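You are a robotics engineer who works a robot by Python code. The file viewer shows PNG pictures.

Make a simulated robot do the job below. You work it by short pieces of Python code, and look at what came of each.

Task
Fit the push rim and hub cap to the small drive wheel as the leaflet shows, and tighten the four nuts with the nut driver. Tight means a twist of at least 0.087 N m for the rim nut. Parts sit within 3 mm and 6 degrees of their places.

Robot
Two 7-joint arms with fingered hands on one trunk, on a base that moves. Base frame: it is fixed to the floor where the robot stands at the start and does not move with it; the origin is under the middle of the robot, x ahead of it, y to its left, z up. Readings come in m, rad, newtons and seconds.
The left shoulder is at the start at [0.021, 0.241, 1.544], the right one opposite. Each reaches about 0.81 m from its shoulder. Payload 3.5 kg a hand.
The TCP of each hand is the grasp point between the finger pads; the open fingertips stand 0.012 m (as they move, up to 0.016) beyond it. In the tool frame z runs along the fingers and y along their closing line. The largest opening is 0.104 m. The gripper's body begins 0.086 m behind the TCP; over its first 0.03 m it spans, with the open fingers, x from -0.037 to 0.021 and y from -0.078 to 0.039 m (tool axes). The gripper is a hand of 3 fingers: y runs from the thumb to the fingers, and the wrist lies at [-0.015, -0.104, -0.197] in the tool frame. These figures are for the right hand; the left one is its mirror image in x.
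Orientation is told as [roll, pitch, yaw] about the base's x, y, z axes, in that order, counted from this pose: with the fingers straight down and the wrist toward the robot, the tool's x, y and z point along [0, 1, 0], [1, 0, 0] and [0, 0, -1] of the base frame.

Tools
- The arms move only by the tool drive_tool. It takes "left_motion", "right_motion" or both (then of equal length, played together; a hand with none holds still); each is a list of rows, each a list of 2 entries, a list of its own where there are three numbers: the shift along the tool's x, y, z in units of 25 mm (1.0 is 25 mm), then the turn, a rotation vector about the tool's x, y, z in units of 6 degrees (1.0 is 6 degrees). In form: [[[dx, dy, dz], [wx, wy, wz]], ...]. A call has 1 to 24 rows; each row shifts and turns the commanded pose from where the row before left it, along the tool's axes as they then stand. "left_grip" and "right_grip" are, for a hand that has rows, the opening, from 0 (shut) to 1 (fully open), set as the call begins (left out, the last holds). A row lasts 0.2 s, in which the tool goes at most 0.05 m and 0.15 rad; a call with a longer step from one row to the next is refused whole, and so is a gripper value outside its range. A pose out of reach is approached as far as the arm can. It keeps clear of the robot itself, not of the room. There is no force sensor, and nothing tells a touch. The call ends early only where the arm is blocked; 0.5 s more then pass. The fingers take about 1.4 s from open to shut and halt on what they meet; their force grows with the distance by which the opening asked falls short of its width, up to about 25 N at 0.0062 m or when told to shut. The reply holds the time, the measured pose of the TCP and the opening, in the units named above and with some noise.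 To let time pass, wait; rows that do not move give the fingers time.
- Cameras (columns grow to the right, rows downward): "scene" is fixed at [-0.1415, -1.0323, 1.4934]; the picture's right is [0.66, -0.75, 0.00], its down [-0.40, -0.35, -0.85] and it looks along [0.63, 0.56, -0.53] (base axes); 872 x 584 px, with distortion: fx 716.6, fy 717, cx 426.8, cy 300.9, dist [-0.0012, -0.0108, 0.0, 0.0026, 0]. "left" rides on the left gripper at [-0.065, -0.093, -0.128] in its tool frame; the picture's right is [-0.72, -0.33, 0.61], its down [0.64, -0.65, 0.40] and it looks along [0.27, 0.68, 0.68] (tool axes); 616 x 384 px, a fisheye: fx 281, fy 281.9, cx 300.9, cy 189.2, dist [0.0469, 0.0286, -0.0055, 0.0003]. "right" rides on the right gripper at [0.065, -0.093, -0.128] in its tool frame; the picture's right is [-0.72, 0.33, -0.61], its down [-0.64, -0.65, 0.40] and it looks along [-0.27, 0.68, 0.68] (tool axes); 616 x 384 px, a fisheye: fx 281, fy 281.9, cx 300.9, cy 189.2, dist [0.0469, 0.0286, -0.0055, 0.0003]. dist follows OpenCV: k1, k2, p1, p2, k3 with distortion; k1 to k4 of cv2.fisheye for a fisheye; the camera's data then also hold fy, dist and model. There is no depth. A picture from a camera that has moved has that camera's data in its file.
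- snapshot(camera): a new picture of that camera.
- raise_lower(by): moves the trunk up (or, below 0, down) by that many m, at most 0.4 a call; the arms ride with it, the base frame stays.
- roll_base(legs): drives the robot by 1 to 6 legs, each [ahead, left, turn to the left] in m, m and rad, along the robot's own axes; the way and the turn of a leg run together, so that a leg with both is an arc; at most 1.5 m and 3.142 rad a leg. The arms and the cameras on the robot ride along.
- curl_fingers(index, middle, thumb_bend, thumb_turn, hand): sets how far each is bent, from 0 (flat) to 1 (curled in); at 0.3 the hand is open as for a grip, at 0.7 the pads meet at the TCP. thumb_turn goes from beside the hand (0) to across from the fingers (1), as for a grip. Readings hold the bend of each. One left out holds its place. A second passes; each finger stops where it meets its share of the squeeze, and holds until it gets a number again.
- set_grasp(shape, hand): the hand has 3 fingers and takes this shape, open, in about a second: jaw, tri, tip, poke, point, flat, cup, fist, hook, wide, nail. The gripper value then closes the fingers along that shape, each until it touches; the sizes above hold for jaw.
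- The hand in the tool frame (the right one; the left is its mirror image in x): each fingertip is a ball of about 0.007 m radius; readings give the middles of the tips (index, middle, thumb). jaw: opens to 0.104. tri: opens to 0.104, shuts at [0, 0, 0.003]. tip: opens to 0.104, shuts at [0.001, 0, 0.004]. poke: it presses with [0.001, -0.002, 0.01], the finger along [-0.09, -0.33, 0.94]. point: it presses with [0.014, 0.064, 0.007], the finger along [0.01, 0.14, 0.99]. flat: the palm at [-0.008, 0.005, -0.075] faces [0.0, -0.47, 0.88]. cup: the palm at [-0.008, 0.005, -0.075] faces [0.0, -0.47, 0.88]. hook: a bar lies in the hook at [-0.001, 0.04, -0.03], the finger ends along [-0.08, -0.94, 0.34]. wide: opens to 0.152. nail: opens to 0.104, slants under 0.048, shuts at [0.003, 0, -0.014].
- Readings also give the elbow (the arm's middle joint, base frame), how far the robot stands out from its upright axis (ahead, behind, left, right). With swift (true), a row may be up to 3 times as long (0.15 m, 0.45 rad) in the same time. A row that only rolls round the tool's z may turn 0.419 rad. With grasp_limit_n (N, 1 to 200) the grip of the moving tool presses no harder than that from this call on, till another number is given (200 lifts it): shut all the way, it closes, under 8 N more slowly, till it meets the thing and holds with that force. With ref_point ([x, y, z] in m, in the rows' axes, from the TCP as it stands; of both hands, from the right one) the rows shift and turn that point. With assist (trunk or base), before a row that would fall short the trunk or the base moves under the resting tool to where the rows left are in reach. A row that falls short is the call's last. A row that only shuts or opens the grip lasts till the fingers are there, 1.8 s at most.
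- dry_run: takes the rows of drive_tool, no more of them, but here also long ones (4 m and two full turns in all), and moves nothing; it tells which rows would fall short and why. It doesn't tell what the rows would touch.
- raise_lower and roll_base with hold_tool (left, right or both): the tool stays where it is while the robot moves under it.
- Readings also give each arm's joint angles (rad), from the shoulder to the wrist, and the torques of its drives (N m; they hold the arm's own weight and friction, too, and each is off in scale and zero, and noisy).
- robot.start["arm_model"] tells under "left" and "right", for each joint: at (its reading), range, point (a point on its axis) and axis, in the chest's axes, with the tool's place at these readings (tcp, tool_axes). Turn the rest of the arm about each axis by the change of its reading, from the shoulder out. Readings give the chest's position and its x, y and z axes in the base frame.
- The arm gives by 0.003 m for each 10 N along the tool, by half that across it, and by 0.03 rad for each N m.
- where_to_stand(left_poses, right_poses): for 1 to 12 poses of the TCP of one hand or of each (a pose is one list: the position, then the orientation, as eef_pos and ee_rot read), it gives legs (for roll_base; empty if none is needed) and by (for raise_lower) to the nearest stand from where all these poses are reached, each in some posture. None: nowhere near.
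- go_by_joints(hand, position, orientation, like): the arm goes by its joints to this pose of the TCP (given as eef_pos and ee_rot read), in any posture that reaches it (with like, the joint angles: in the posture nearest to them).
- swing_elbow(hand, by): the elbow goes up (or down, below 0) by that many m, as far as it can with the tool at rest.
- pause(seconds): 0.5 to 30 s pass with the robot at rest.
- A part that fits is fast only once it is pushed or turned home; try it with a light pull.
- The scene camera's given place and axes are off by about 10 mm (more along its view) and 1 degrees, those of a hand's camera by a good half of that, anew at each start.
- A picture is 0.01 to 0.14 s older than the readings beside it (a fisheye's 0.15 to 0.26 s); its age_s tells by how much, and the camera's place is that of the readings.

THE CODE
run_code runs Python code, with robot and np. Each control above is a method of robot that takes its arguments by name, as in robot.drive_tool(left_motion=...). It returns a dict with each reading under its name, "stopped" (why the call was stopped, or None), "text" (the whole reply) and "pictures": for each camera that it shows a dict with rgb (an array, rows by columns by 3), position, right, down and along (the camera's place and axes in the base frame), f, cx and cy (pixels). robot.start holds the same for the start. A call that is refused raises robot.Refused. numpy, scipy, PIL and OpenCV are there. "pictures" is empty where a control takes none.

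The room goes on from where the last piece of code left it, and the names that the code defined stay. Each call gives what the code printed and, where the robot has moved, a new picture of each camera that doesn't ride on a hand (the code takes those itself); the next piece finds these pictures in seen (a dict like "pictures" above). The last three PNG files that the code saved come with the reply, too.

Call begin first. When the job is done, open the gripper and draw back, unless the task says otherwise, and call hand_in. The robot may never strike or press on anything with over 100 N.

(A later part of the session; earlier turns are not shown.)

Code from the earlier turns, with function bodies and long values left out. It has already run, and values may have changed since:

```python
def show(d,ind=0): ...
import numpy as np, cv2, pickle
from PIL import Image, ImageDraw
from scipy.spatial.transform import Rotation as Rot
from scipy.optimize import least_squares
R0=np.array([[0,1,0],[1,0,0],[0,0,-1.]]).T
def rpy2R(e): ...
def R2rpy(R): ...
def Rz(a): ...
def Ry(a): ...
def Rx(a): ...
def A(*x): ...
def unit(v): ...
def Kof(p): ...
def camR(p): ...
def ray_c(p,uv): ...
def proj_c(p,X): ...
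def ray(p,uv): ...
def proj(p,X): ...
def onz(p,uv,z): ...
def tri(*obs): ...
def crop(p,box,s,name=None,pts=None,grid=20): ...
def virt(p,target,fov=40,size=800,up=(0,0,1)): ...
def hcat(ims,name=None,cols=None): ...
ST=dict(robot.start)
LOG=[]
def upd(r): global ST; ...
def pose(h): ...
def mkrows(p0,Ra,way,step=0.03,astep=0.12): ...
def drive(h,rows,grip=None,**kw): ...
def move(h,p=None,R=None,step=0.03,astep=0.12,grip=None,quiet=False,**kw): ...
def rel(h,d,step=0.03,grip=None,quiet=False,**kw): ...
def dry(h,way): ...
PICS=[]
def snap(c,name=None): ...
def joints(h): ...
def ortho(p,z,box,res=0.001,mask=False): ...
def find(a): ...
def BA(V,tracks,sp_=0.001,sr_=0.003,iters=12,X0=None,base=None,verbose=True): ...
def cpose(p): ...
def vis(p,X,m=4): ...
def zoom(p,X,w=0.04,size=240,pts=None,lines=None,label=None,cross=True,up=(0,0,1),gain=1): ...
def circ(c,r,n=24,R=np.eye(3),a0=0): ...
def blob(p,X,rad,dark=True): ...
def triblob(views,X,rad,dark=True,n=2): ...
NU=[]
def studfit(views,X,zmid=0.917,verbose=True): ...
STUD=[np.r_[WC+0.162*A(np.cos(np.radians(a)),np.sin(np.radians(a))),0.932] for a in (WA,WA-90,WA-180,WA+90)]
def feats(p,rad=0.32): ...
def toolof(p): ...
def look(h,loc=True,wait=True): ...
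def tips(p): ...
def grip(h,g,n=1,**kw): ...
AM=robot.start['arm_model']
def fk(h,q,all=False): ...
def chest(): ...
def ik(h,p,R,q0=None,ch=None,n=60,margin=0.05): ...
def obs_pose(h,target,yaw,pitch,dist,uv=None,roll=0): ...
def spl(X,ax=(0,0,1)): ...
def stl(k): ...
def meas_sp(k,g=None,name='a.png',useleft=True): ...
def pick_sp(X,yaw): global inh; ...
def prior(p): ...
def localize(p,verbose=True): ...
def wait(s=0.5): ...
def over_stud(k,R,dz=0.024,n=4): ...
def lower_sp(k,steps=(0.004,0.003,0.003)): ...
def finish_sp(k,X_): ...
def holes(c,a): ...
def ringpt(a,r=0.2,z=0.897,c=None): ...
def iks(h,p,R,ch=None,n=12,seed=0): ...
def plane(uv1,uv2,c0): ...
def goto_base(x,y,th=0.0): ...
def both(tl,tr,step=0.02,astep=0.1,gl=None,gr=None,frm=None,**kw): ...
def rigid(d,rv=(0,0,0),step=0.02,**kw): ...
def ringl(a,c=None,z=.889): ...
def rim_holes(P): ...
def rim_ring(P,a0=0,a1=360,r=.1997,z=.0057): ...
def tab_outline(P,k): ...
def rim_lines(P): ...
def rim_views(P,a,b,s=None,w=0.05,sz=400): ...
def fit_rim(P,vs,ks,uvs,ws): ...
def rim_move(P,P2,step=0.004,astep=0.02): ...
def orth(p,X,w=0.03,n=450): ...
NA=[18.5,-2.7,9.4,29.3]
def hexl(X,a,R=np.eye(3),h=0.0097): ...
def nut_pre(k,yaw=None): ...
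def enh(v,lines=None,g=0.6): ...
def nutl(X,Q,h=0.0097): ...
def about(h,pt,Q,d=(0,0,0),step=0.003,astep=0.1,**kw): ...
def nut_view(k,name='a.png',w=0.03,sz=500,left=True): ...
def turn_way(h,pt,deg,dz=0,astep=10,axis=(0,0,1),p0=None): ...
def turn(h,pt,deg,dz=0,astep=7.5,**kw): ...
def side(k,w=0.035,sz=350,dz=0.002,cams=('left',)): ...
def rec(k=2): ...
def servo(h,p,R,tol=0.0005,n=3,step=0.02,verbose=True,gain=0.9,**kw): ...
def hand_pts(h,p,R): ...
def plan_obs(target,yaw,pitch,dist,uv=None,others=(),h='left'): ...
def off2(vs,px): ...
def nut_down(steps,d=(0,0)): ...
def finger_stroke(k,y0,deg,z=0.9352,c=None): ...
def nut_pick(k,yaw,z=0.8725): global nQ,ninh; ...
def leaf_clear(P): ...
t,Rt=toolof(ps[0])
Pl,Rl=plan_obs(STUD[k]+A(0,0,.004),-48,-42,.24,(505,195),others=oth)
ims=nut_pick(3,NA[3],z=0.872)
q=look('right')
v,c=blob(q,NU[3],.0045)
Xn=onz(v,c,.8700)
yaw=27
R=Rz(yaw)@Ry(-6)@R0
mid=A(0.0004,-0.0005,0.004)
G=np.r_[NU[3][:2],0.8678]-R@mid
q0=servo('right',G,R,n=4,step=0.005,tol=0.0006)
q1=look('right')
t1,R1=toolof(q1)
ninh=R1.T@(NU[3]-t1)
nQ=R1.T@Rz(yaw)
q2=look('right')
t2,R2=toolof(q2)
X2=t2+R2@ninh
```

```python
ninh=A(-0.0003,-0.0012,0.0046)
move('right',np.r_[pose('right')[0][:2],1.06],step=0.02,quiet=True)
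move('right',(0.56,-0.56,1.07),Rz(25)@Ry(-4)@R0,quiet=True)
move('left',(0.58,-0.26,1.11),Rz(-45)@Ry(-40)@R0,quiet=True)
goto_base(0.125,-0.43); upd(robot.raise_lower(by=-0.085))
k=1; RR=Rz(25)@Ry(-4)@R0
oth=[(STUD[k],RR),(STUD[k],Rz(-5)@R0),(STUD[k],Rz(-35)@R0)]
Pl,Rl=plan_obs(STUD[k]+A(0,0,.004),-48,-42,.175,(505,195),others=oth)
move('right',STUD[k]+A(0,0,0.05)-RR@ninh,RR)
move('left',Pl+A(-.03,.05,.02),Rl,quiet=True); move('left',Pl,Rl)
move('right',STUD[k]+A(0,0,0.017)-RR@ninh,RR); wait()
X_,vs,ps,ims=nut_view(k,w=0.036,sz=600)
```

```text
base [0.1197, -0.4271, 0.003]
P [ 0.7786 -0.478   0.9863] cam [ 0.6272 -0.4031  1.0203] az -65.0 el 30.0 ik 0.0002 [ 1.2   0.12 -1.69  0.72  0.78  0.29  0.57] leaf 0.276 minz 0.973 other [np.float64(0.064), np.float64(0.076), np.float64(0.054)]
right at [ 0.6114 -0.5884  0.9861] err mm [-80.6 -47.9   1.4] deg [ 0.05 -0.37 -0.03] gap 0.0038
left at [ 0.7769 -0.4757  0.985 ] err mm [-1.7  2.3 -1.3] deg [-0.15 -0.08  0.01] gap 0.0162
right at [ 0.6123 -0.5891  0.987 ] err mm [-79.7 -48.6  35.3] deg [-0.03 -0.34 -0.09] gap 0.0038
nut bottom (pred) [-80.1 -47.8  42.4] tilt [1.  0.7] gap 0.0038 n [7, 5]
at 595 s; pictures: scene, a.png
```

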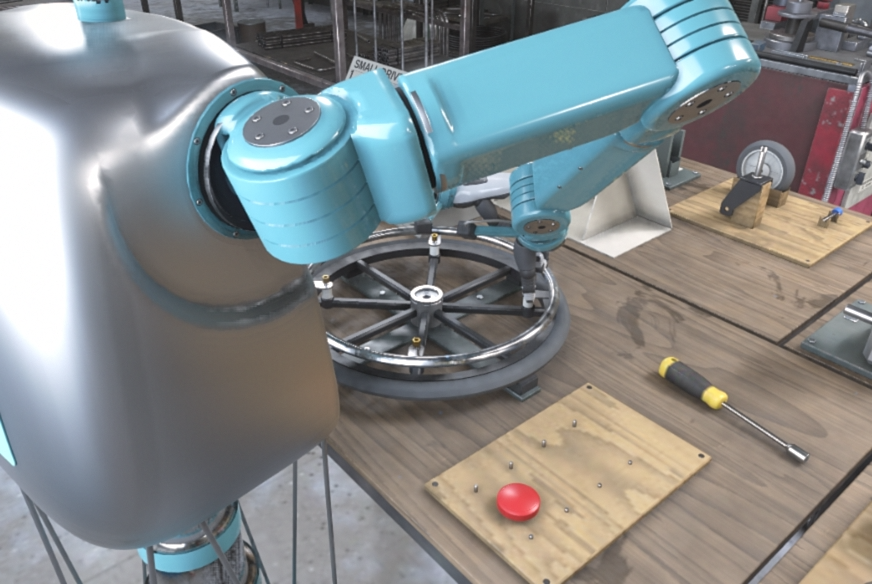

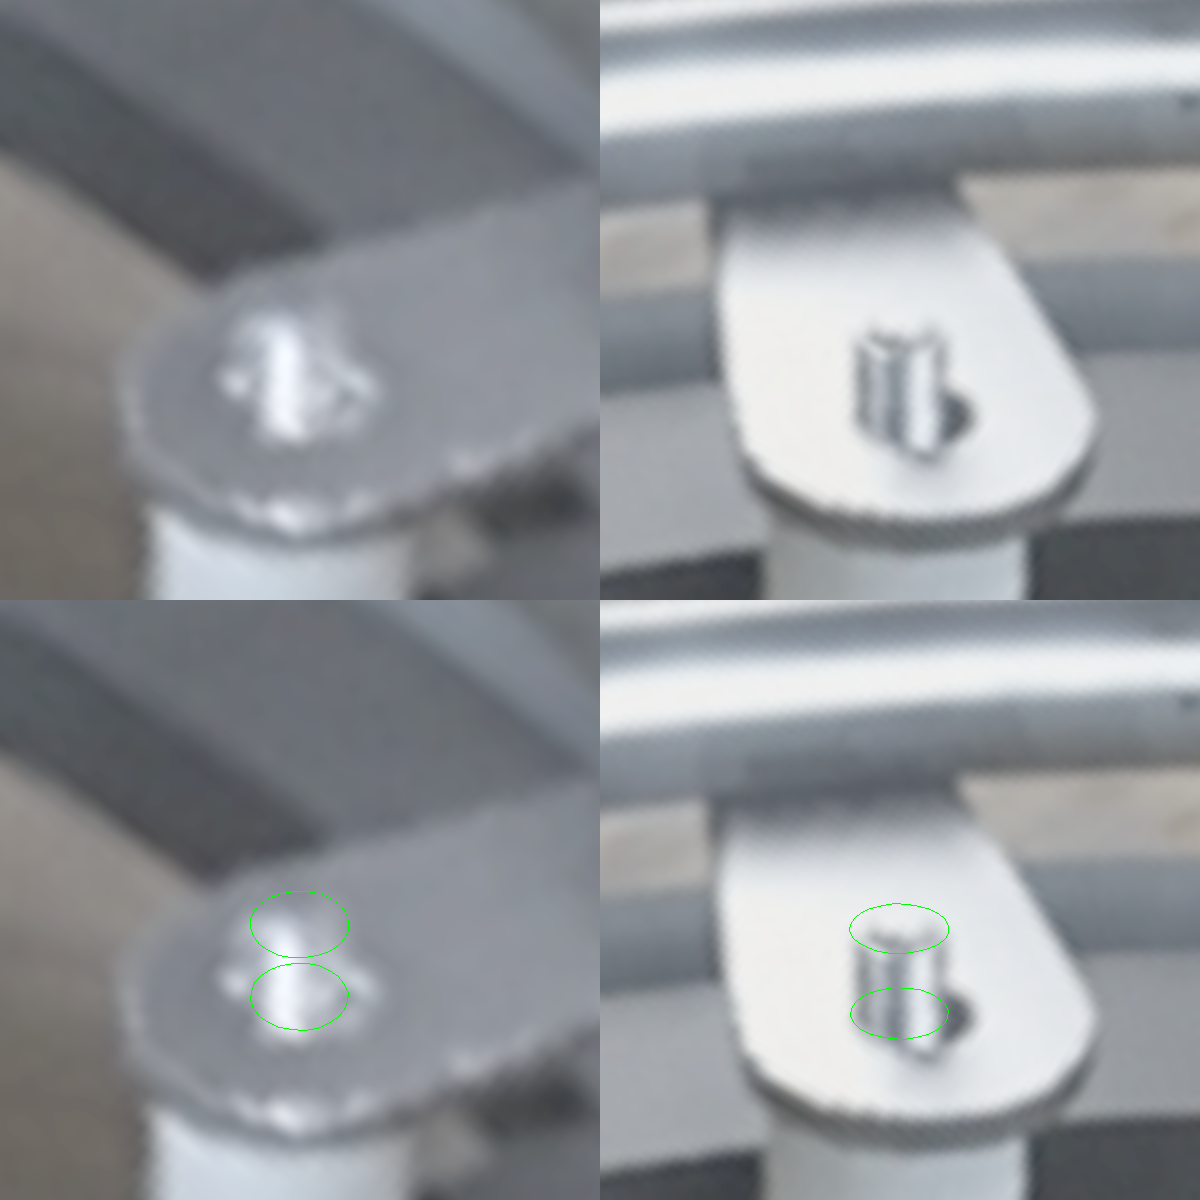

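```python
joints('right')
r=dry('right',[(STUD[k]+A(0,0,0.05)-RR@ninh,RR)])
r=upd(robot.swing_elbow(hand='right',by=-0.2)); print(r['text'][:300]); joints('right'); print(pose('right')[0],ST['right_finger_gap'])
r=dry('right',[(STUD[k]+A(0,0,0.05)-RR@ninh,RR)])
```

```text
right q [-1.171, 2.55, 0.602, 1.948, 0.379, -0.517, 1.794] tq [14.43, 2.08, 4.17, -1.03, -0.33, -0.11, 0.04] elbow [0.4144, -0.8188, 1.378] chest [0.1421, -0.427, 1.3131] base [0.1198, -0.4273, 0.003]
right hand would fall short: row 1 (row 1: joint 1, 2 at its end (1 is at the shoulder); short by 0.092 m and 0.0 rad; another posture of the arm reaches the last pose; with assist the robot looks for a place from which the rows are in reach)
right fingertips at the last pose, as now bent (base frame): [[0.697, -0.537, 0.98], [0.688, -0.552, 1.039], [0.68, -0.548, 0.979]]
time_s: 595.7
left_eef_pos: [0.7769, -0.476, 0.9848]
left_ee_rot: [0.001, -0.736, -0.837]
left_finger_gap: 0.0162
left_shape: tri
left_bend: [0.64, 0.64, 0.64, 1.0]
left_fingertips: [[-0.0092, 0.0146, 0.0039], [0.0088, 0.0153, 0.0039], [0.0002, -0.0156, 0.0027]]
left_joint angles: [1.178, 0.127, -1.
right q [-1.171, 2.55, 0.602, 1.948, 0.379, -0.517, 1.794] tq [14.79, 1.83, 4.21, -1.11, -0.33, -0.11, 0.03] elbow [0.4144, -0.8188, 1.378] chest [0.1421, -0.427, 1.3131] base [0.1198, -0.4273, 0.003]
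[ 0.6122 -0.5889  0.9869] 0.0038
right hand would fall short: row 1 (row 1: joint 1, 2 at its end (1 is at the shoulder); short by 0.092 m and 0.0 rad; another posture of the arm reaches the last pose; with assist the robot looks for a place from which the rows are in reach)
right fingertips at the last pose, as now bent (base frame): [[0.697, -0.537, 0.98], [0.688, -0.552, 1.039], [0.68, -0.548, 0.979]]
at 596 s; pictures: scene
```

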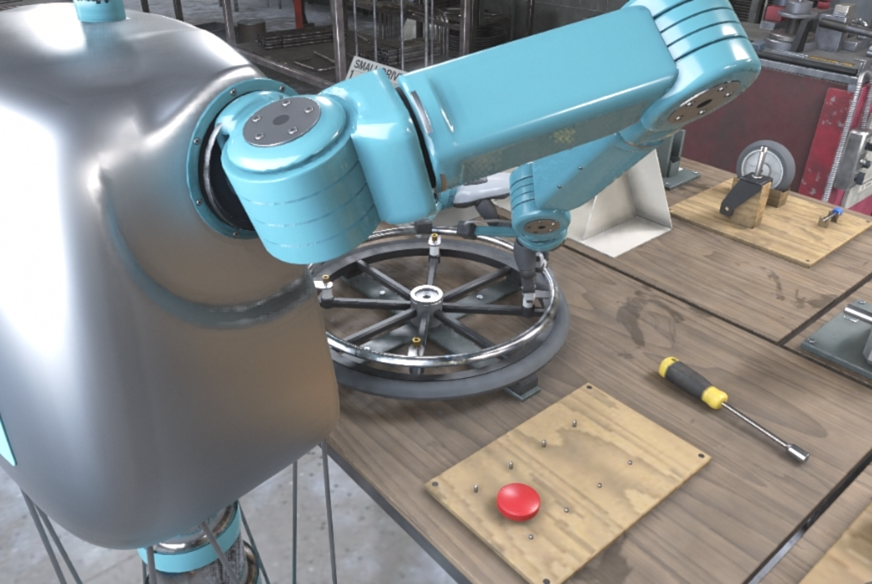

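```python
move('left',(0.62,-0.20,1.05),Rl,quiet=True)
upd(robot.raise_lower(by=0.10))
p,R=pose('right')
tgt=A(0.62,-0.66,1.09)
q,e,_=ik('right',tgt,RR,[0.6,0.6,-0.8,1.6,0.5,-1.1,0.3]); print(q,e)
r=upd(robot.go_by_joints(hand='right',position=list(map(float,tgt)),orientation=list(map(float,R2rpy(RR))),like=list(map(float,q))))
joints('right'); print(pose('right')[0],ST['right_finger_gap'])
wait(); q=look('right',False); t,Rt=toolof(q); enh(zoom(q,t+Rt@ninh,0.035,500),nutl(t+Rt@ninh,Rt@nQ)[:3],0.8).save('a.png')
```

```text
[ 0.7469  0.8432 -0.5524  1.9943  0.9294 -1.3337  0.3074] 2.3509232432255403e-06
Traceback (most recent call last):
  File "code89", line 7, in <module>
    r=upd(robot.go_by_joints(hand='right',position=list(map(float,tgt)),orientation=list(map(float,R2rpy(RR))),like=list(map(float,q))))
          ~~~~~~~~~~~~~~~~~~^^^^^^^^^^^^^^^^^^^^^^^^^^^^^^^^^^^^^^^^^^^^^^^^^^^^^^^^^^^^^^^^^^^^^^^^^^^^^^^^^^^^^^^^^^^^^^^^^^^^^^^^^^^
Refused: it found no way there; nothing moved
at 599 s; pictures: scene
```

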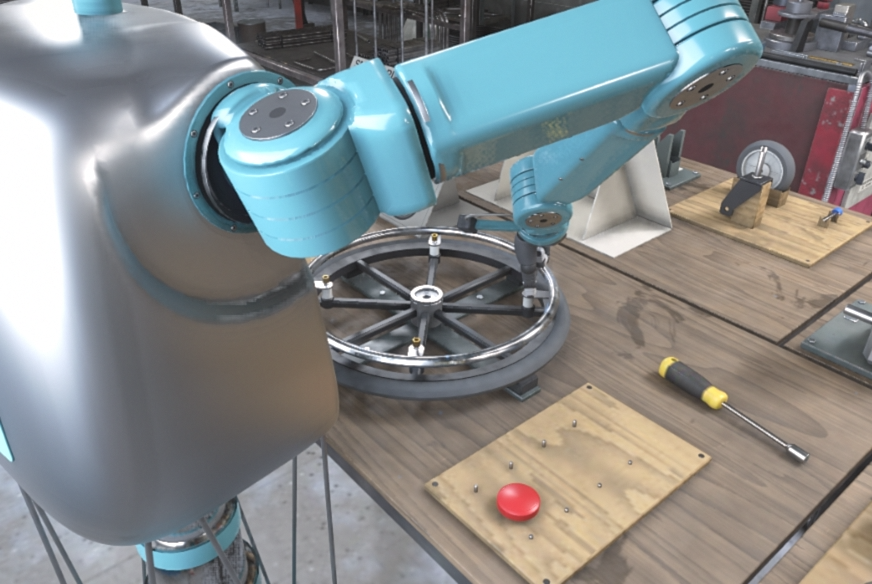

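```python
print(ST['text'])
for L in LOG[-14:]: print(L['time_s'],L['right_eef_pos'],L['right_joint angles'],L['chest position'])
for P in[(0.50,-0.60,1.0),(0.45,-0.66,1.0),(0.40,-0.70,1.02),(0.5,-0.75,1.0),(0.55,-0.6,1.05)]:
    print(P,end=' '); r=robot.dry_run(right_motion=mkrows(*pose('right'),[(P,RR)],0.03)); print(r['text'].split('\n')[0])
```

```text
time_s: 599.1
left_eef_pos: [0.6216, -0.2015, 1.0614]
left_ee_rot: [0.0, -0.725, -0.839]
left_finger_gap: 0.0162
left_shape: tri
left_bend: [0.64, 0.64, 0.64, 1.0]
left_fingertips: [[-0.0092, 0.0146, 0.0039], [0.0088, 0.0153, 0.0039], [0.0002, -0.0156, 0.0027]]
left_joint angles: [1.234, 1.23, -1.695, 1.803, 0.613, 0.312, 0.632]
left_joint torques: [9.21, 3.33, 6.01, 0.4, 0.12, 0.76, 0.09]
left_elbow: [0.2745, 0.0907, 1.2648]
right_eef_pos: [0.6105, -0.5901, 0.9964]
right_ee_rot: [-0.003, -0.075, 0.435]
right_finger_gap: 0.0038
right_shape: tip
right_bend: [0.7, 0.99, 0.68, 1.0]
right_fingertips: [[0.0008, 0.0074, 0.0033], [-0.0086, -0.0029, -0.0557], [-0.0018, -0.0121, 0.0034]]
right_joint angles: [-1.15, 2.557, 0.579, 1.957, 0.368, -0.508, 1.819]
right_joint torques: [15.17, 1.68, 3.95, -0.79, -0.2, -0.1, 0.0]
right_elbow: [0.4141, -0.8194, 1.3878]
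right hand out of reach, approached as far as the arm can: row 1
trunk travel left (down, up): [-0.416, 0.338]
robot x, y, heading: [0.1198, -0.4273, 0.003]
stands out: [0.531, 0.24, 0.581, 0.469]
chest position: [0.1415, -0.4276, 1.3187]
chest axes: [[0.9985, 0.0033, -0.0549], [-0.0033, 1.0, 0.0], [0.0549, 0.0002, 0.9985]]
582.0 [0.3605, -0.6686, 0.881] [-0.401, 1.07, -0.571, 1.974, -0.112, -0.33, 0.874] [0.1093, -0.3847, 1.3929]
584.2 [0.3592, -0.6694, 1.0436] [-0.621, 1.827, -0.414, 2.494, -0.469, -0.602, 1.785] [0.1084, -0.3847, 1.3969]
586.4 [0.5597, -0.5616, 1.0699] [-1.155, 2.525, 0.518, 2.025, 0.255, -0.527, 1.909] [0.1082, -0.3849, 1.3968]
587.1 [0.5598, -0.5614, 1.0697] [-1.155, 2.524, 0.518, 2.026, 0.253, -0.529, 1.909] [0.1086, -0.3846, 1.3968]
588.6 [0.5813, -0.6031, 1.071] [-1.157, 2.524, 0.518, 2.025, 0.253, -0.527, 1.909] [0.1305, -0.4267, 1.3981]
590.2 [0.5814, -0.6043, 0.986] [-1.155, 2.452, 0.579, 2.072, 0.3, -0.579, 1.799] [0.1416, -0.427, 1.3132]
591.1 [0.6114, -0.5884, 0.9861] [-1.169, 2.548, 0.602, 1.955, 0.377, -0.52, 1.796] [0.1417, -0.4274, 1.3131]
593.0 [0.6116, -0.5879, 0.986] [-1.171, 2.548, 0.602, 1.955, 0.375, -0.52, 1.796] [0.1418, -0.4266, 1.3131]
594.2 [0.6117, -0.5879, 0.986] [-1.171, 2.548, 0.602, 1.955, 0.375, -0.52, 1.796] [0.1419, -0.4266, 1.3131]
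594.8 [0.6123, -0.5891, 0.987] [-1.171, 2.55, 0.602, 1.948, 0.379, -0.517, 1.794] [0.142, -0.4271, 1.3131]
595.3 [0.6122, -0.5889, 0.9869] [-1.171, 2.55, 0.602, 1.948, 0.379, -0.517, 1.794] [0.1421, -0.427, 1.3131]
595.7 [0.6122, -0.5889, 0.9869] [-1.171, 2.55, 0.602, 1.948, 0.379, -0.517, 1.794] [0.1421, -0.427, 1.3131]
598.4 [0.6122, -0.5889, 0.9868] [-1.171, 2.55, 0.602, 1.948, 0.377, -0.517, 1.794] [0.1421, -0.427, 1.3131]
599.1 [0.6105, -0.5901, 0.9964] [-1.15, 2.557, 0.579, 1.957, 0.368, -0.508, 1.819] [0.1415, -0.4276, 1.3187]
(0.5, -0.6, 1.0) every row is in reach
(0.45, -0.66, 1.0) every row is in reach
(0.4, -0.7, 1.02) right hand would fall short: row 7, 8 (row 7: joint 4 at its end (1 is at the shoulder); short by 0.03 m and 0.0 rad; the last pose is in reach with the trunk moved by 0.05 m; with assist the robot looks for a place from which the rows are in reach)
(0.5, -0.75, 1.0) every row is in reach
(0.55, -0.6, 1.05) every row is in reach
at 599 s; pictures: scene
```

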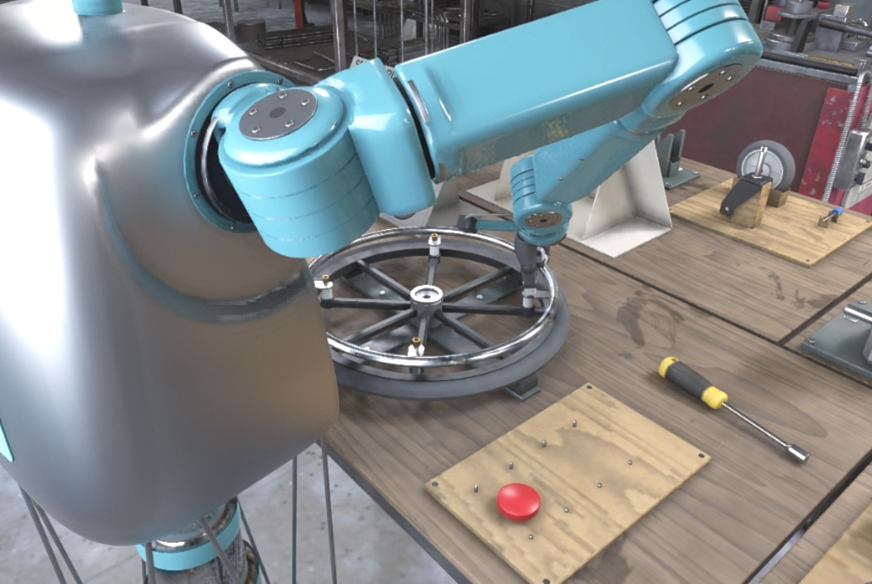

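```python
move('right',(0.46,-0.70,0.995),RR); joints('right')
r=upd(robot.raise_lower(by=0.12,hold_tool='right')); joints('right'); print(pose('right')[0])
r=upd(robot.swing_elbow(hand='right',by=-0.2)); joints('right'); print(pose('right')[0],ST['right_finger_gap'])
```

```text
right at [ 0.4574 -0.7003  0.994 ] err mm [-2.6 -0.3 -1. ] deg [ 0.39 -0.02 -0.11] gap 0.0038
right q [-0.789, 1.913, 0.08, 2.428, 0.07, -0.571, 1.548] tq [6.43, 8.31, 3.65, 1.58, -0.28, -0.04, 0.11] elbow [0.2578, -0.9537, 1.3693] chest [0.1407, -0.4265, 1.3215] base [0.1198, -0.4273, 0.003]
right q [-1.154, 2.0, 0.267, 2.299, -0.183, -0.595, 1.792] tq [8.56, 3.7, 3.0, 2.46, -0.28, -0.15, 0.0] elbow [0.2857, -0.938, 1.3927] chest [0.135, -0.4275, 1.3689] base [0.1198, -0.4273, 0.003]
[ 0.4587 -0.6993  0.9938]
right q [-1.15, 2.0, 0.267, 2.3, -0.18, -0.595, 1.791] tq [8.39, 4.04, 3.24, 2.14, -0.35, -0.1, 0.0] elbow [0.2857, -0.938, 1.3927] chest [0.1347, -0.4276, 1.3688] base [0.1198, -0.4273, 0.003]
[ 0.4584 -0.6993  0.9942] 0.0038
at 603 s; pictures: scene
```

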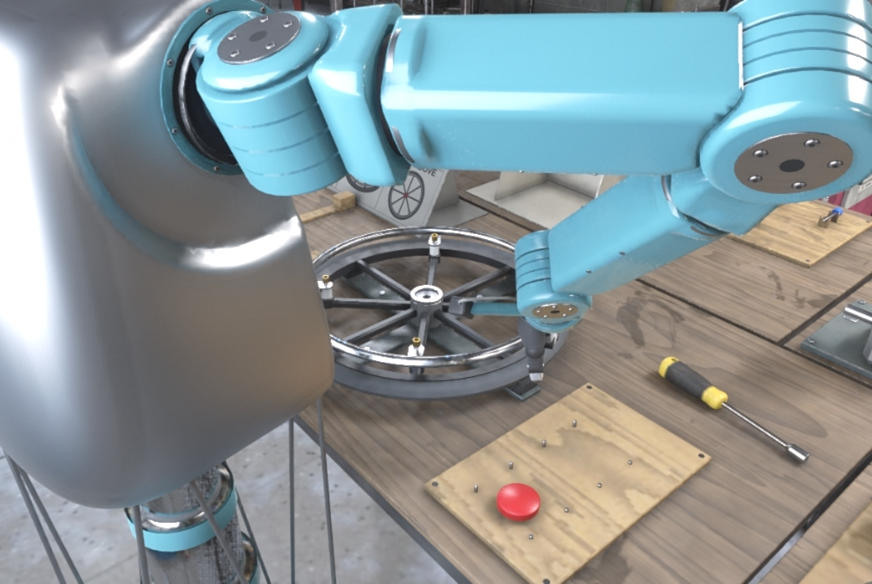

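```python
r=dry('right',[((0.41,-0.86,0.99),RR)])
move('right',(0.41,-0.86,0.99),RR); joints('right')
r=upd(robot.swing_elbow(hand='right',by=-0.2)); joints('right'); print(pose('right')[0],ST['right_finger_gap'])
```

```text
every row is in reach
right fingertips at the last pose, as now bent (base frame): [[0.416, -0.857, 0.986], [0.407, -0.872, 1.046], [0.399, -0.868, 0.986]]
right at [ 0.4106 -0.8601  0.9915] err mm [ 0.6 -0.1  1.5] deg [-0.15  0.05  0.09] gap 0.0038
right q [0.714, 1.782, -1.559, 2.047, -0.99, 0.026, 2.231] tq [2.05, 11.83, 3.81, 0.56, 0.23, -0.41, -0.04] elbow [0.132, -0.9709, 1.3946] chest [0.1343, -0.427, 1.3683] base [0.1198, -0.4273, 0.003]
right q [2.129, 2.094, -2.546, 2.039, -1.709, 0.588, 2.634] tq [-0.33, -7.42, 4.96, 2.84, 0.48, -0.6, 0.06] elbow [0.0476, -0.936, 1.2804] chest [0.135, -0.4282, 1.3691] base [0.1198, -0.4273, 0.003]
[ 0.4104 -0.8594  0.9904] 0.004
at 607 s; pictures: scene
```

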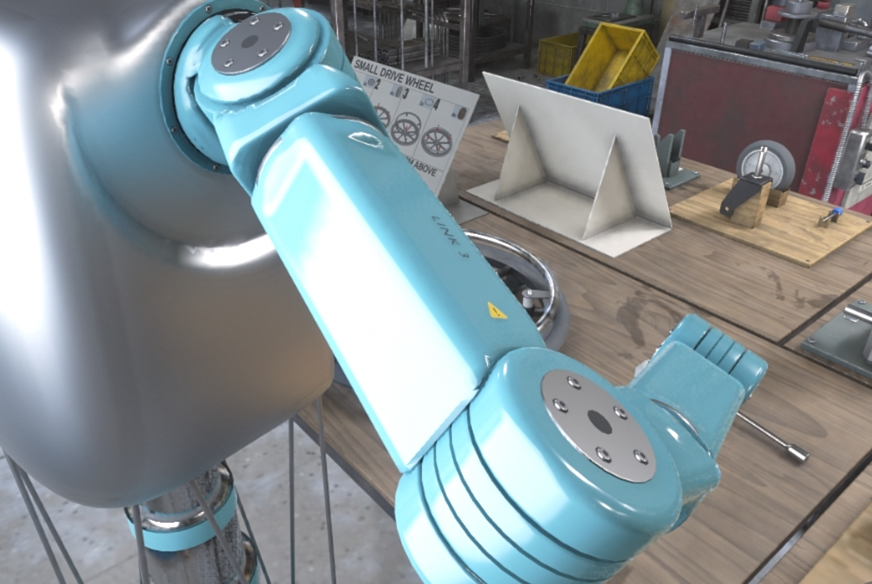

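```python
def path_eval(h,q0,q1):
    c,Rc=chest(); P=[];Ra=[]
    for s_ in np.linspace(0,1,13):
        p,R=fk(h,np.array(q0)*(1-s_)+np.array(q1)*s_); P.append(c+Rc@p); Ra.append(np.degrees(np.arccos(-(Rc@R)[2,2])))
    P=np.array(P); u=P[-1]-P[0]; L=np.clip((P-P[0])@u/max(u@u,1e-9),0,1)
    return np.linalg.norm(P-P[0]-np.outer(L,u),axis=1).max(),P[:,2].min(),max(Ra)
q0=ST['right_joint angles']; out=[]
for P in[(0.41,-0.86,1.02),(0.48,-0.86,1.02),(0.5,-0.8,1.0),(0.45,-0.95,1.02),(0.55,-0.75,1.02)]:
    for m,q,pts in iks('right',P,RR,n=8):
        if q[1]<1.4: out.append((path_eval('right',q0,q),P,q))
out.sort(key=lambda o:o[0][0])
for o in out[:8]: print(np.round(o[0],3),o[1],o[2].round(2))
```

```text
[ 0.144  0.991 32.201] (0.55, -0.75, 1.02) [ 0.65  1.33 -1.05  1.99  0.94 -0.6   0.39]
[ 0.153  0.991 33.988] (0.55, -0.75, 1.02) [ 0.48  1.29 -0.84  1.99  0.96 -0.65  0.33]
[ 0.182  0.991 37.521] (0.48, -0.86, 1.02) [-0.73  1.22  0.43  1.95  1.43 -0.65 -0.35]
[ 0.183  0.991 38.663] (0.5, -0.8, 1.0) [-0.35  1.14  0.05  2.01  1.1  -0.72 -0.08]
[ 0.213  0.991 48.769] (0.55, -0.75, 1.02) [ 0.04  0.92 -0.13  1.99  0.94 -1.01 -0.02]
[ 0.236  0.991 53.091] (0.55, -0.75, 1.02) [ 0.03  0.81 -0.04  1.99  0.91 -1.11 -0.1 ]
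[ 0.238  0.991 42.707] (0.45, -0.95, 1.02) [-0.85  1.14  0.65  1.7   1.79 -0.79 -0.84]
[ 0.245  0.991 54.86 ] (0.55, -0.75, 1.02) [ 0.03  0.76 -0.01  1.99  0.89 -1.15 -0.13]
at 607 s; pictures: none, as the robot has not moved
```

```python
o=out[0]
r=upd(robot.go_by_joints(hand='right',position=list(map(float,o[1])),orientation=list(map(float,R2rpy(RR))),like=list(map(float,o[2]))))
joints('right'); print(pose('right')[0],ST['right_finger_gap'])
r=upd(robot.swing_elbow(hand='right',by=-0.13)); joints('right')
wait(); q=look('right',False); t,Rt=toolof(q); enh(zoom(q,t+Rt@ninh,0.035,500),nutl(t+Rt@ninh,Rt@nQ)[:3],0.8).save('a.png')
```

```text
Traceback (most recent call last):
  File "code94", line 3, in <module>
    r=upd(robot.go_by_joints(hand='right',position=list(map(float,o[1])),orientation=list(map(float,R2rpy(RR))),like=list(map(float,o[2]))))
          ~~~~~~~~~~~~~~~~~~^^^^^^^^^^^^^^^^^^^^^^^^^^^^^^^^^^^^^^^^^^^^^^^^^^^^^^^^^^^^^^^^^^^^^^^^^^^^^^^^^^^^^^^^^^^^^^^^^^^^^^^^^^^^^^^
Refused: it found no way there; nothing moved
at 607 s; pictures: scene
```

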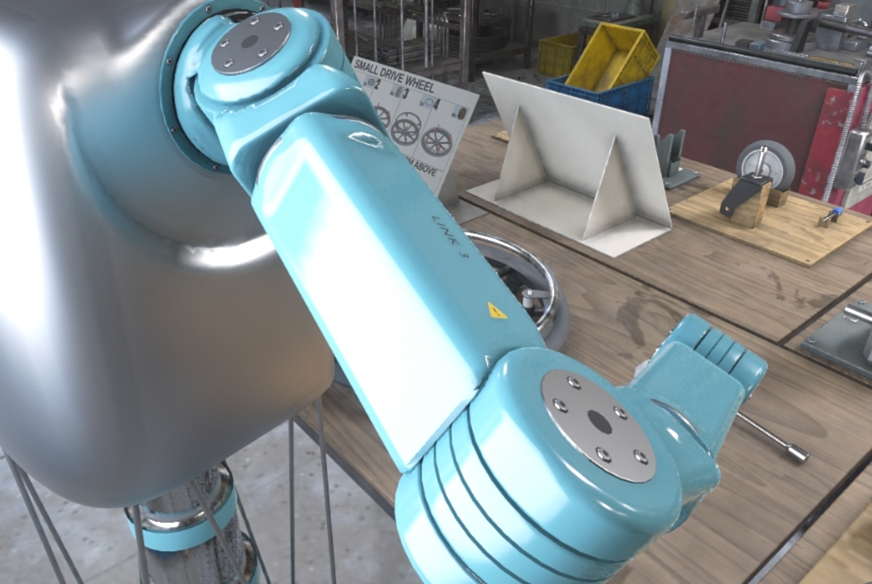

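```python
def plan_q(h,q0,q1,N=10):
    c,Rc=chest(); q0=np.array(q0);q1=np.array(q1); rg=np.array(AM[h]['range'])
    P0,Ra=fk(h,q0); P1,Rb=fk(h,q1)
    def f(x):
        Q=np.vstack([q0,x.reshape(-1,7),q1]); r=[np.diff(Q,axis=0).ravel()*0.05]
        for i in range(1,N):
            p,R=fk(h,Q[i]); r.append((p-(P0+(P1-P0)*i/N))*A(.6,.6,1.5)); r.append(Rot.from_matrix(R@Ra.T).as_rotvec()*A(.5,.5,.1))
        return np.concatenate(r)
    x0=np.array([q0+(q1-q0)*i/N for i in range(1,N)])
    lo=np.tile(rg[:,0]+.01,N-1);hi=np.tile(rg[:,1]-.01,N-1)
    r=least_squares(f,np.clip(x0.ravel(),lo+1e-4,hi-1e-4),bounds=(lo,hi),max_nfev=15)
    return np.vstack([r.x.reshape(-1,7),q1])
QP=plan_q('right',ST['right_joint angles'],out[0][2],8)
c,Rc=chest()
for q in QP:
    p,R=fk('right',q); print(q.round(2),c+Rc@p,np.degrees(R2rpy(Rc@R)).round(0))
for q in QP:
    c,Rc=chest(); p,R=fk('right',q)
    try: r=upd(robot.go_by_joints(hand='right',position=list(map(float,c+Rc@p)),orientation=list(map(float,R2rpy(Rc@R))),like=list(map(float,q))))
    except robot.Refused as e: print('refused',e); break
    print(ST['time_s'],ST['right_joint angles'],pose('right')[0],ST['right_finger_gap'])
```

```text
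[ 1.65  1.82 -2.28  2.   -1.35  0.32  2.44] [ 0.4229 -0.8564  0.9963] [ 0. -4. 30.]
[ 1.18  1.72 -1.88  1.96 -1.    0.24  2.14] [ 0.437  -0.8499  0.9968] [ 0. -5. 33.]
[ 0.76  1.75 -1.57  2.03 -0.52  0.06  1.73] [ 0.4266 -0.8459  0.9975] [ 0. -7. 29.]
[ 0.64  1.68 -1.4   2.18  0.15 -0.3   1.22] [ 0.4495 -0.8113  1.0019] [-0. -6. 18.]
[ 0.67  1.56 -1.3   2.15  0.51 -0.43  0.89] [ 0.4858 -0.7875  1.0081] [-1. -4. 19.]
[ 0.68  1.48 -1.22  2.1   0.71 -0.49  0.67] [ 0.5106 -0.7737  1.0125] [-0. -4. 21.]
[ 0.67  1.4  -1.14  2.04  0.85 -0.54  0.52] [ 0.531  -0.7617  1.0163] [-0. -4. 23.]
[ 0.65  1.33 -1.05  1.99  0.94 -0.6   0.39] [ 0.55 -0.75  1.02] [ 0. -4. 25.]
608.8 [1.623, 1.796, -2.281, 1.979, -1.326, 0.293, 2.412] [ 0.4237 -0.8557  0.9957] 0.004
610.3 [1.311, 1.71, -2.014, 1.948, -1.038, 0.236, 2.164] [ 0.4362 -0.8489  1.0054] 0.004
612.0 [0.831, 1.742, -1.639, 2.028, -0.595, 0.059, 1.796] [ 0.4269 -0.8432  1.0114] 0.004
614.4 [0.536, 1.689, -1.3, 2.19, 0.126, -0.302, 1.255] [ 0.4492 -0.8093  1.0175] 0.004
615.5 [0.522, 1.56, -1.147, 2.149, 0.517, -0.433, 0.887] [ 0.4841 -0.7876  1.0192] 0.004
616.3 [0.583, 1.475, -1.114, 2.096, 0.717, -0.497, 0.661] [ 0.51   -0.7752  1.0236] 0.004
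617.2 [0.642, 1.4, -1.105, 2.04, 0.853, -0.541, 0.503] [ 0.5314 -0.762   1.0281] 0.004
618.0 [0.625, 1.325, -1.021, 1.993, 0.93, -0.606, 0.394] [ 0.5483 -0.7504  1.0312] 0.004
at 618 s; pictures: scene
```

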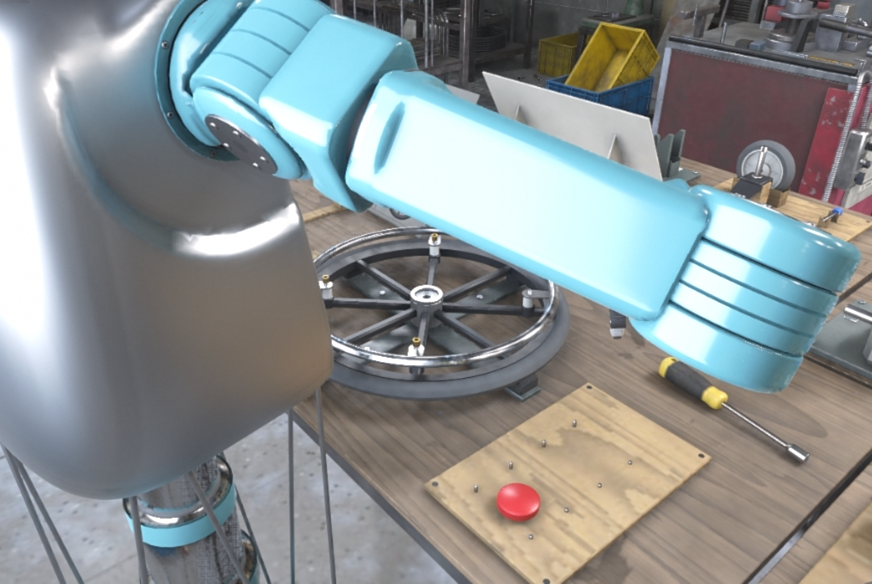

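```python
r=upd(robot.swing_elbow(hand='right',by=-0.13)); joints('right')
move('right',STUD[k]+A(0,0,0.125)-RR@ninh,RR); joints('right'); print(pose('left')[0])
upd(robot.raise_lower(by=1.315-ST['chest position'][2])); joints('right')
Pl,Rl=plan_obs(STUD[k]+A(0,0,.004),-48,-42,.175,(505,195),others=oth)
move('right',STUD[k]+A(0,0,0.04)-RR@ninh,RR)
move('left',Pl+A(-.03,.05,.02),Rl,quiet=True); move('left',Pl,Rl); joints('left')
move('right',STUD[k]+A(0,0,0.017)-RR@ninh,RR); wait()
X_,vs,ps,ims=nut_view(k,w=0.036,sz=600)
```

```text
right q [0.028, 0.855, -0.073, 1.995, 0.92, -1.07, -0.066] tq [7.73, 11.7, 4.25, 5.13, 0.06, 0.48, 0.11] elbow [0.1843, -0.8945, 1.1773] chest [0.1324, -0.4271, 1.3795] base [0.1198, -0.4273, 0.003]
right at [ 0.6915 -0.5396  1.0605] err mm [-0.5  0.9  0.8] deg [-0.28  0.05  0.31] gap 0.004
right q [0.73, 0.278, -0.56, 1.532, 0.504, -1.278, 0.133] tq [15.34, 0.56, 3.2, 6.22, -0.09, 0.64, 0.11] elbow [0.3612, -0.7341, 1.1554] chest [0.1332, -0.4267, 1.3709] base [0.1198, -0.4273, 0.003]
[ 0.6221 -0.2008  1.1086]
right q [0.714, 0.264, -0.525, 1.58, 0.476, -1.304, 0.12] tq [14.31, 0.55, 2.67, 5.65, 0.05, 0.65, -0.03] elbow [0.364, -0.73, 1.0956] chest [0.1422, -0.4273, 1.315] base [0.1198, -0.4273, 0.003]
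P [ 0.7786 -0.478   0.9863] cam [ 0.6272 -0.4031  1.0203] az -65.0 el 30.0 ik 0.0002 [ 1.11  0.12 -1.46  0.72  0.27  0.24  0.86] leaf 0.276 minz 0.973 other [np.float64(0.064), np.float64(0.076), np.float64(0.054)]
right at [ 0.6914 -0.5394  0.9737] err mm [-0.6  1.1 -1. ] deg [ 0.27  0.37 -0.22] gap 0.004
left at [ 0.7793 -0.4787  0.9866] err mm [ 0.7 -0.7  0.3] deg [-0.06 -0.11 -0.03] gap 0.0162
left q [1.114, 0.099, -1.457, 0.691, 0.258, 0.262, 0.873] tq [15.03, -1.92, 4.02, 1.16, 0.18, 0.59, 0.07] elbow [0.4251, -0.1826, 1.1686] chest [0.1426, -0.4273, 1.3149] base [0.1198, -0.4273, 0.003]
right at [ 0.6925 -0.5418  0.9505] err mm [ 0.5 -1.3 -1.2] deg [-0.07  0.02  0.32] gap 0.004
nut bottom (pred) [ 0.1 -0.5  6.8] tilt [1.2 1. ] gap 0.004 n [6, 3]
at 629 s; pictures: scene, a.png
```

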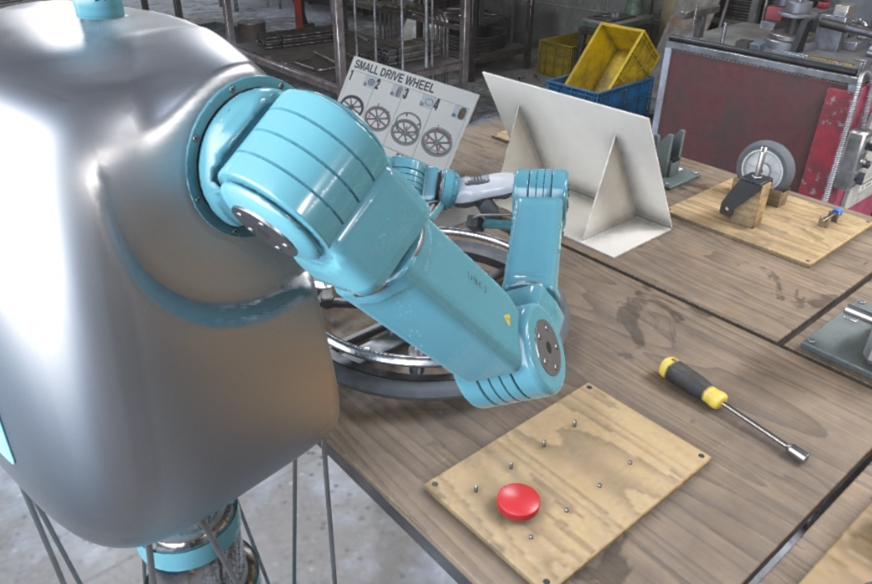

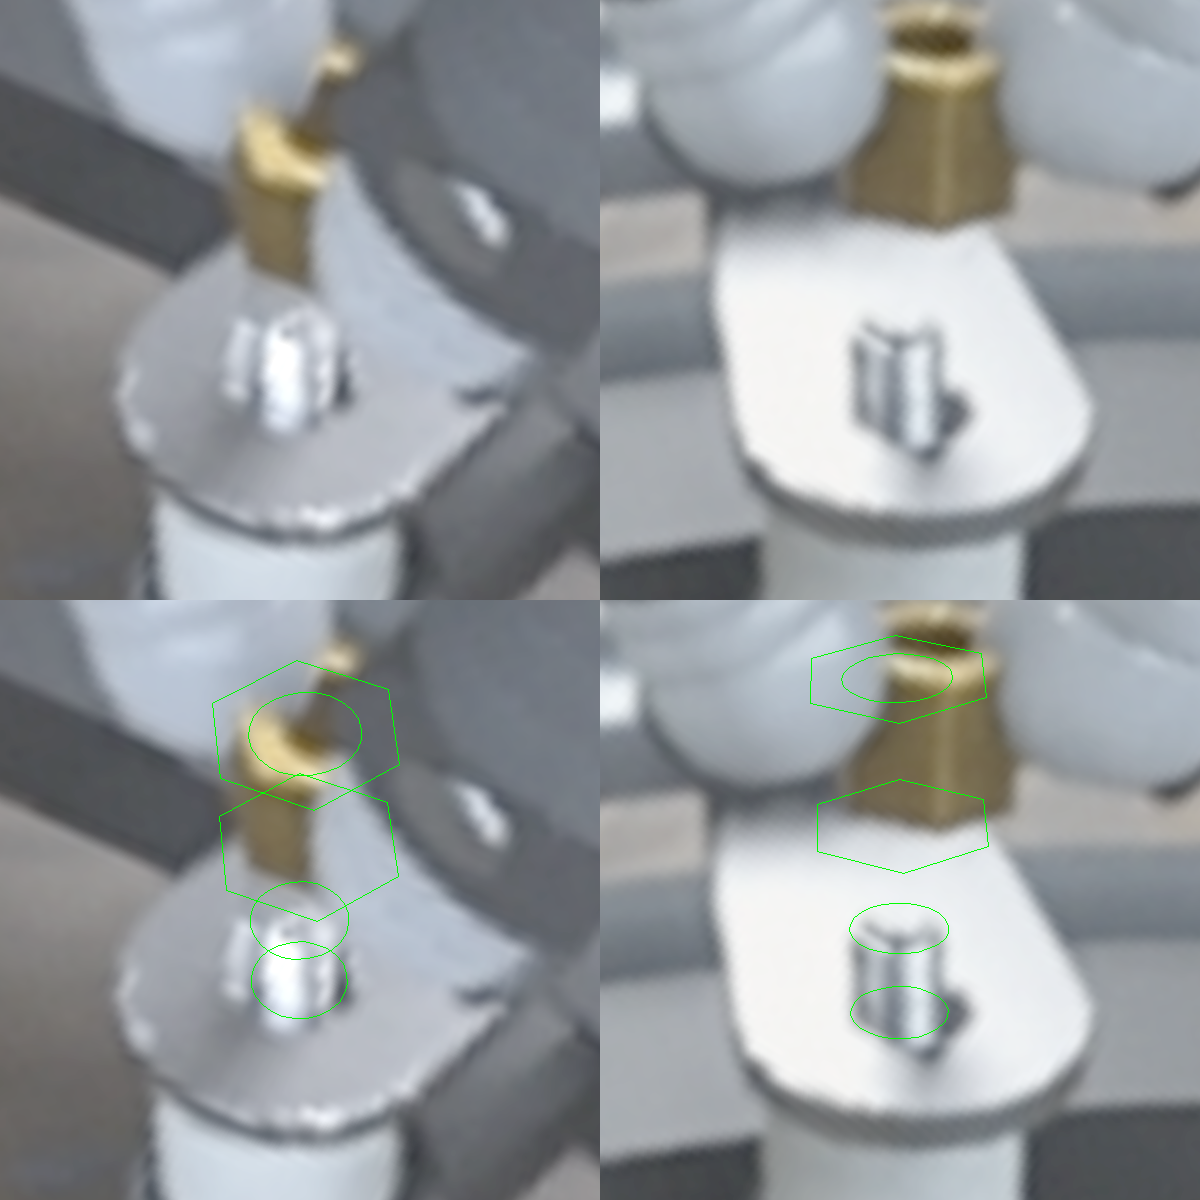

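```python
t,Rt=toolof(ps[0]); dn=off2(vs,[21,27]); ninh=ninh+Rt.T@np.r_[dn,0.0022]; nQ=Rt.T@Rz(25); print(dn,ninh)
d=off2(vs,[46,31.5]); print(d)
rel('right',np.r_[-d,-0.0055]); wait()
X_,vs,ps,ims=nut_view(k)
```

```text
[-0.0013 -0.0011] [-0.0007 -0.0027  0.0023]
[-0.0009 -0.0027]
right at [ 0.694  -0.5394  0.9456] moved mm [ 1.4  2.7 -4.7] gap 0.004
nut bottom (pred) [0.5 1.2 3.8] tilt [ 0. -0.] gap 0.004 n [3, 3]
at 630 s; pictures: scene, a.png
```

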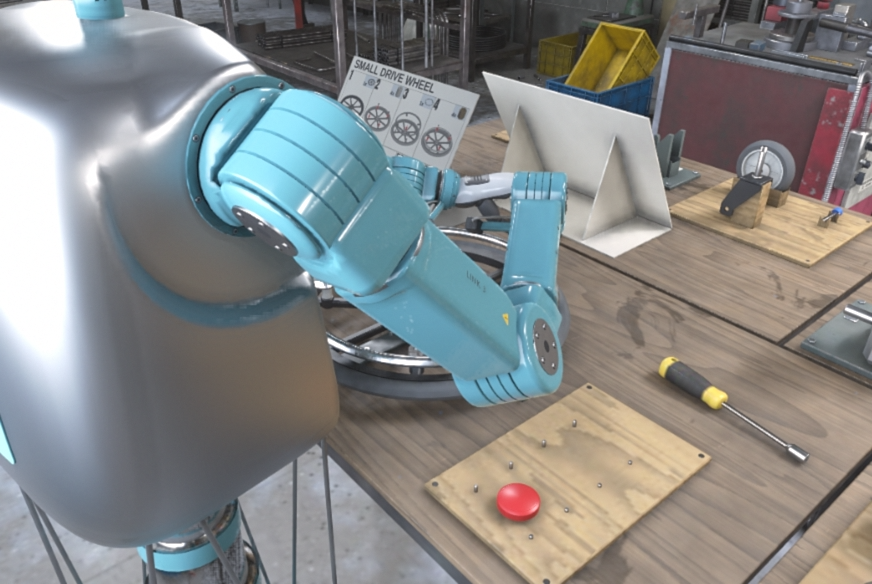

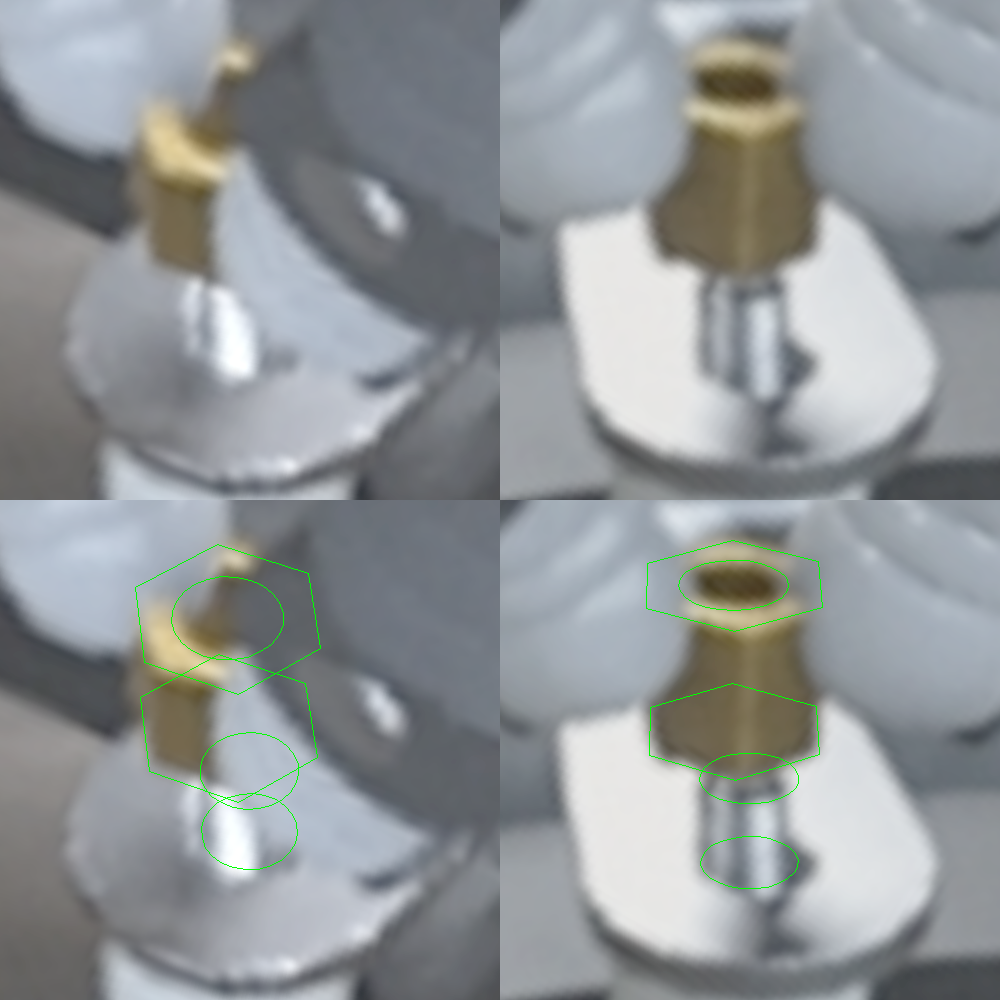

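```python
d=off2(vs,[1,-9]); print(d)
vs,ps=nut_down((0.001,0.0015,0.0015,0.0012),d)
```

```text
[ 0.0007 -0.0002]
nut bottom (pred) [0.3 1.3 2.8] tilt [ 0.1 -0. ] gap 0.004 n [3, 1]
   tq [14.41, 0.15, 2.69, 6.47, 0.08, 0.54, 0.04]
nut bottom (pred) [0.6 1.6 1.7] tilt [ 0. -0.] gap 0.004 n [4, 2]
   tq [14.48, 0.28, 2.67, 6.46, 0.07, 0.55, 0.05]
nut bottom (pred) [ 0.4  1.3 -0.6] tilt [0. 0.] gap 0.004 n [3, 0]
   tq [14.99, 0.18, 2.78, 6.68, 0.06, 0.68, 0.06]
nut bottom (pred) [ 0.7  2.  -0.4] tilt [ 0.  -0.1] gap 0.004 n [1, 0]
   tq [14.92, 0.21, 2.83, 6.73, 0.03, 0.67, 0.06]
at 634 s; pictures: scene, a.png
```

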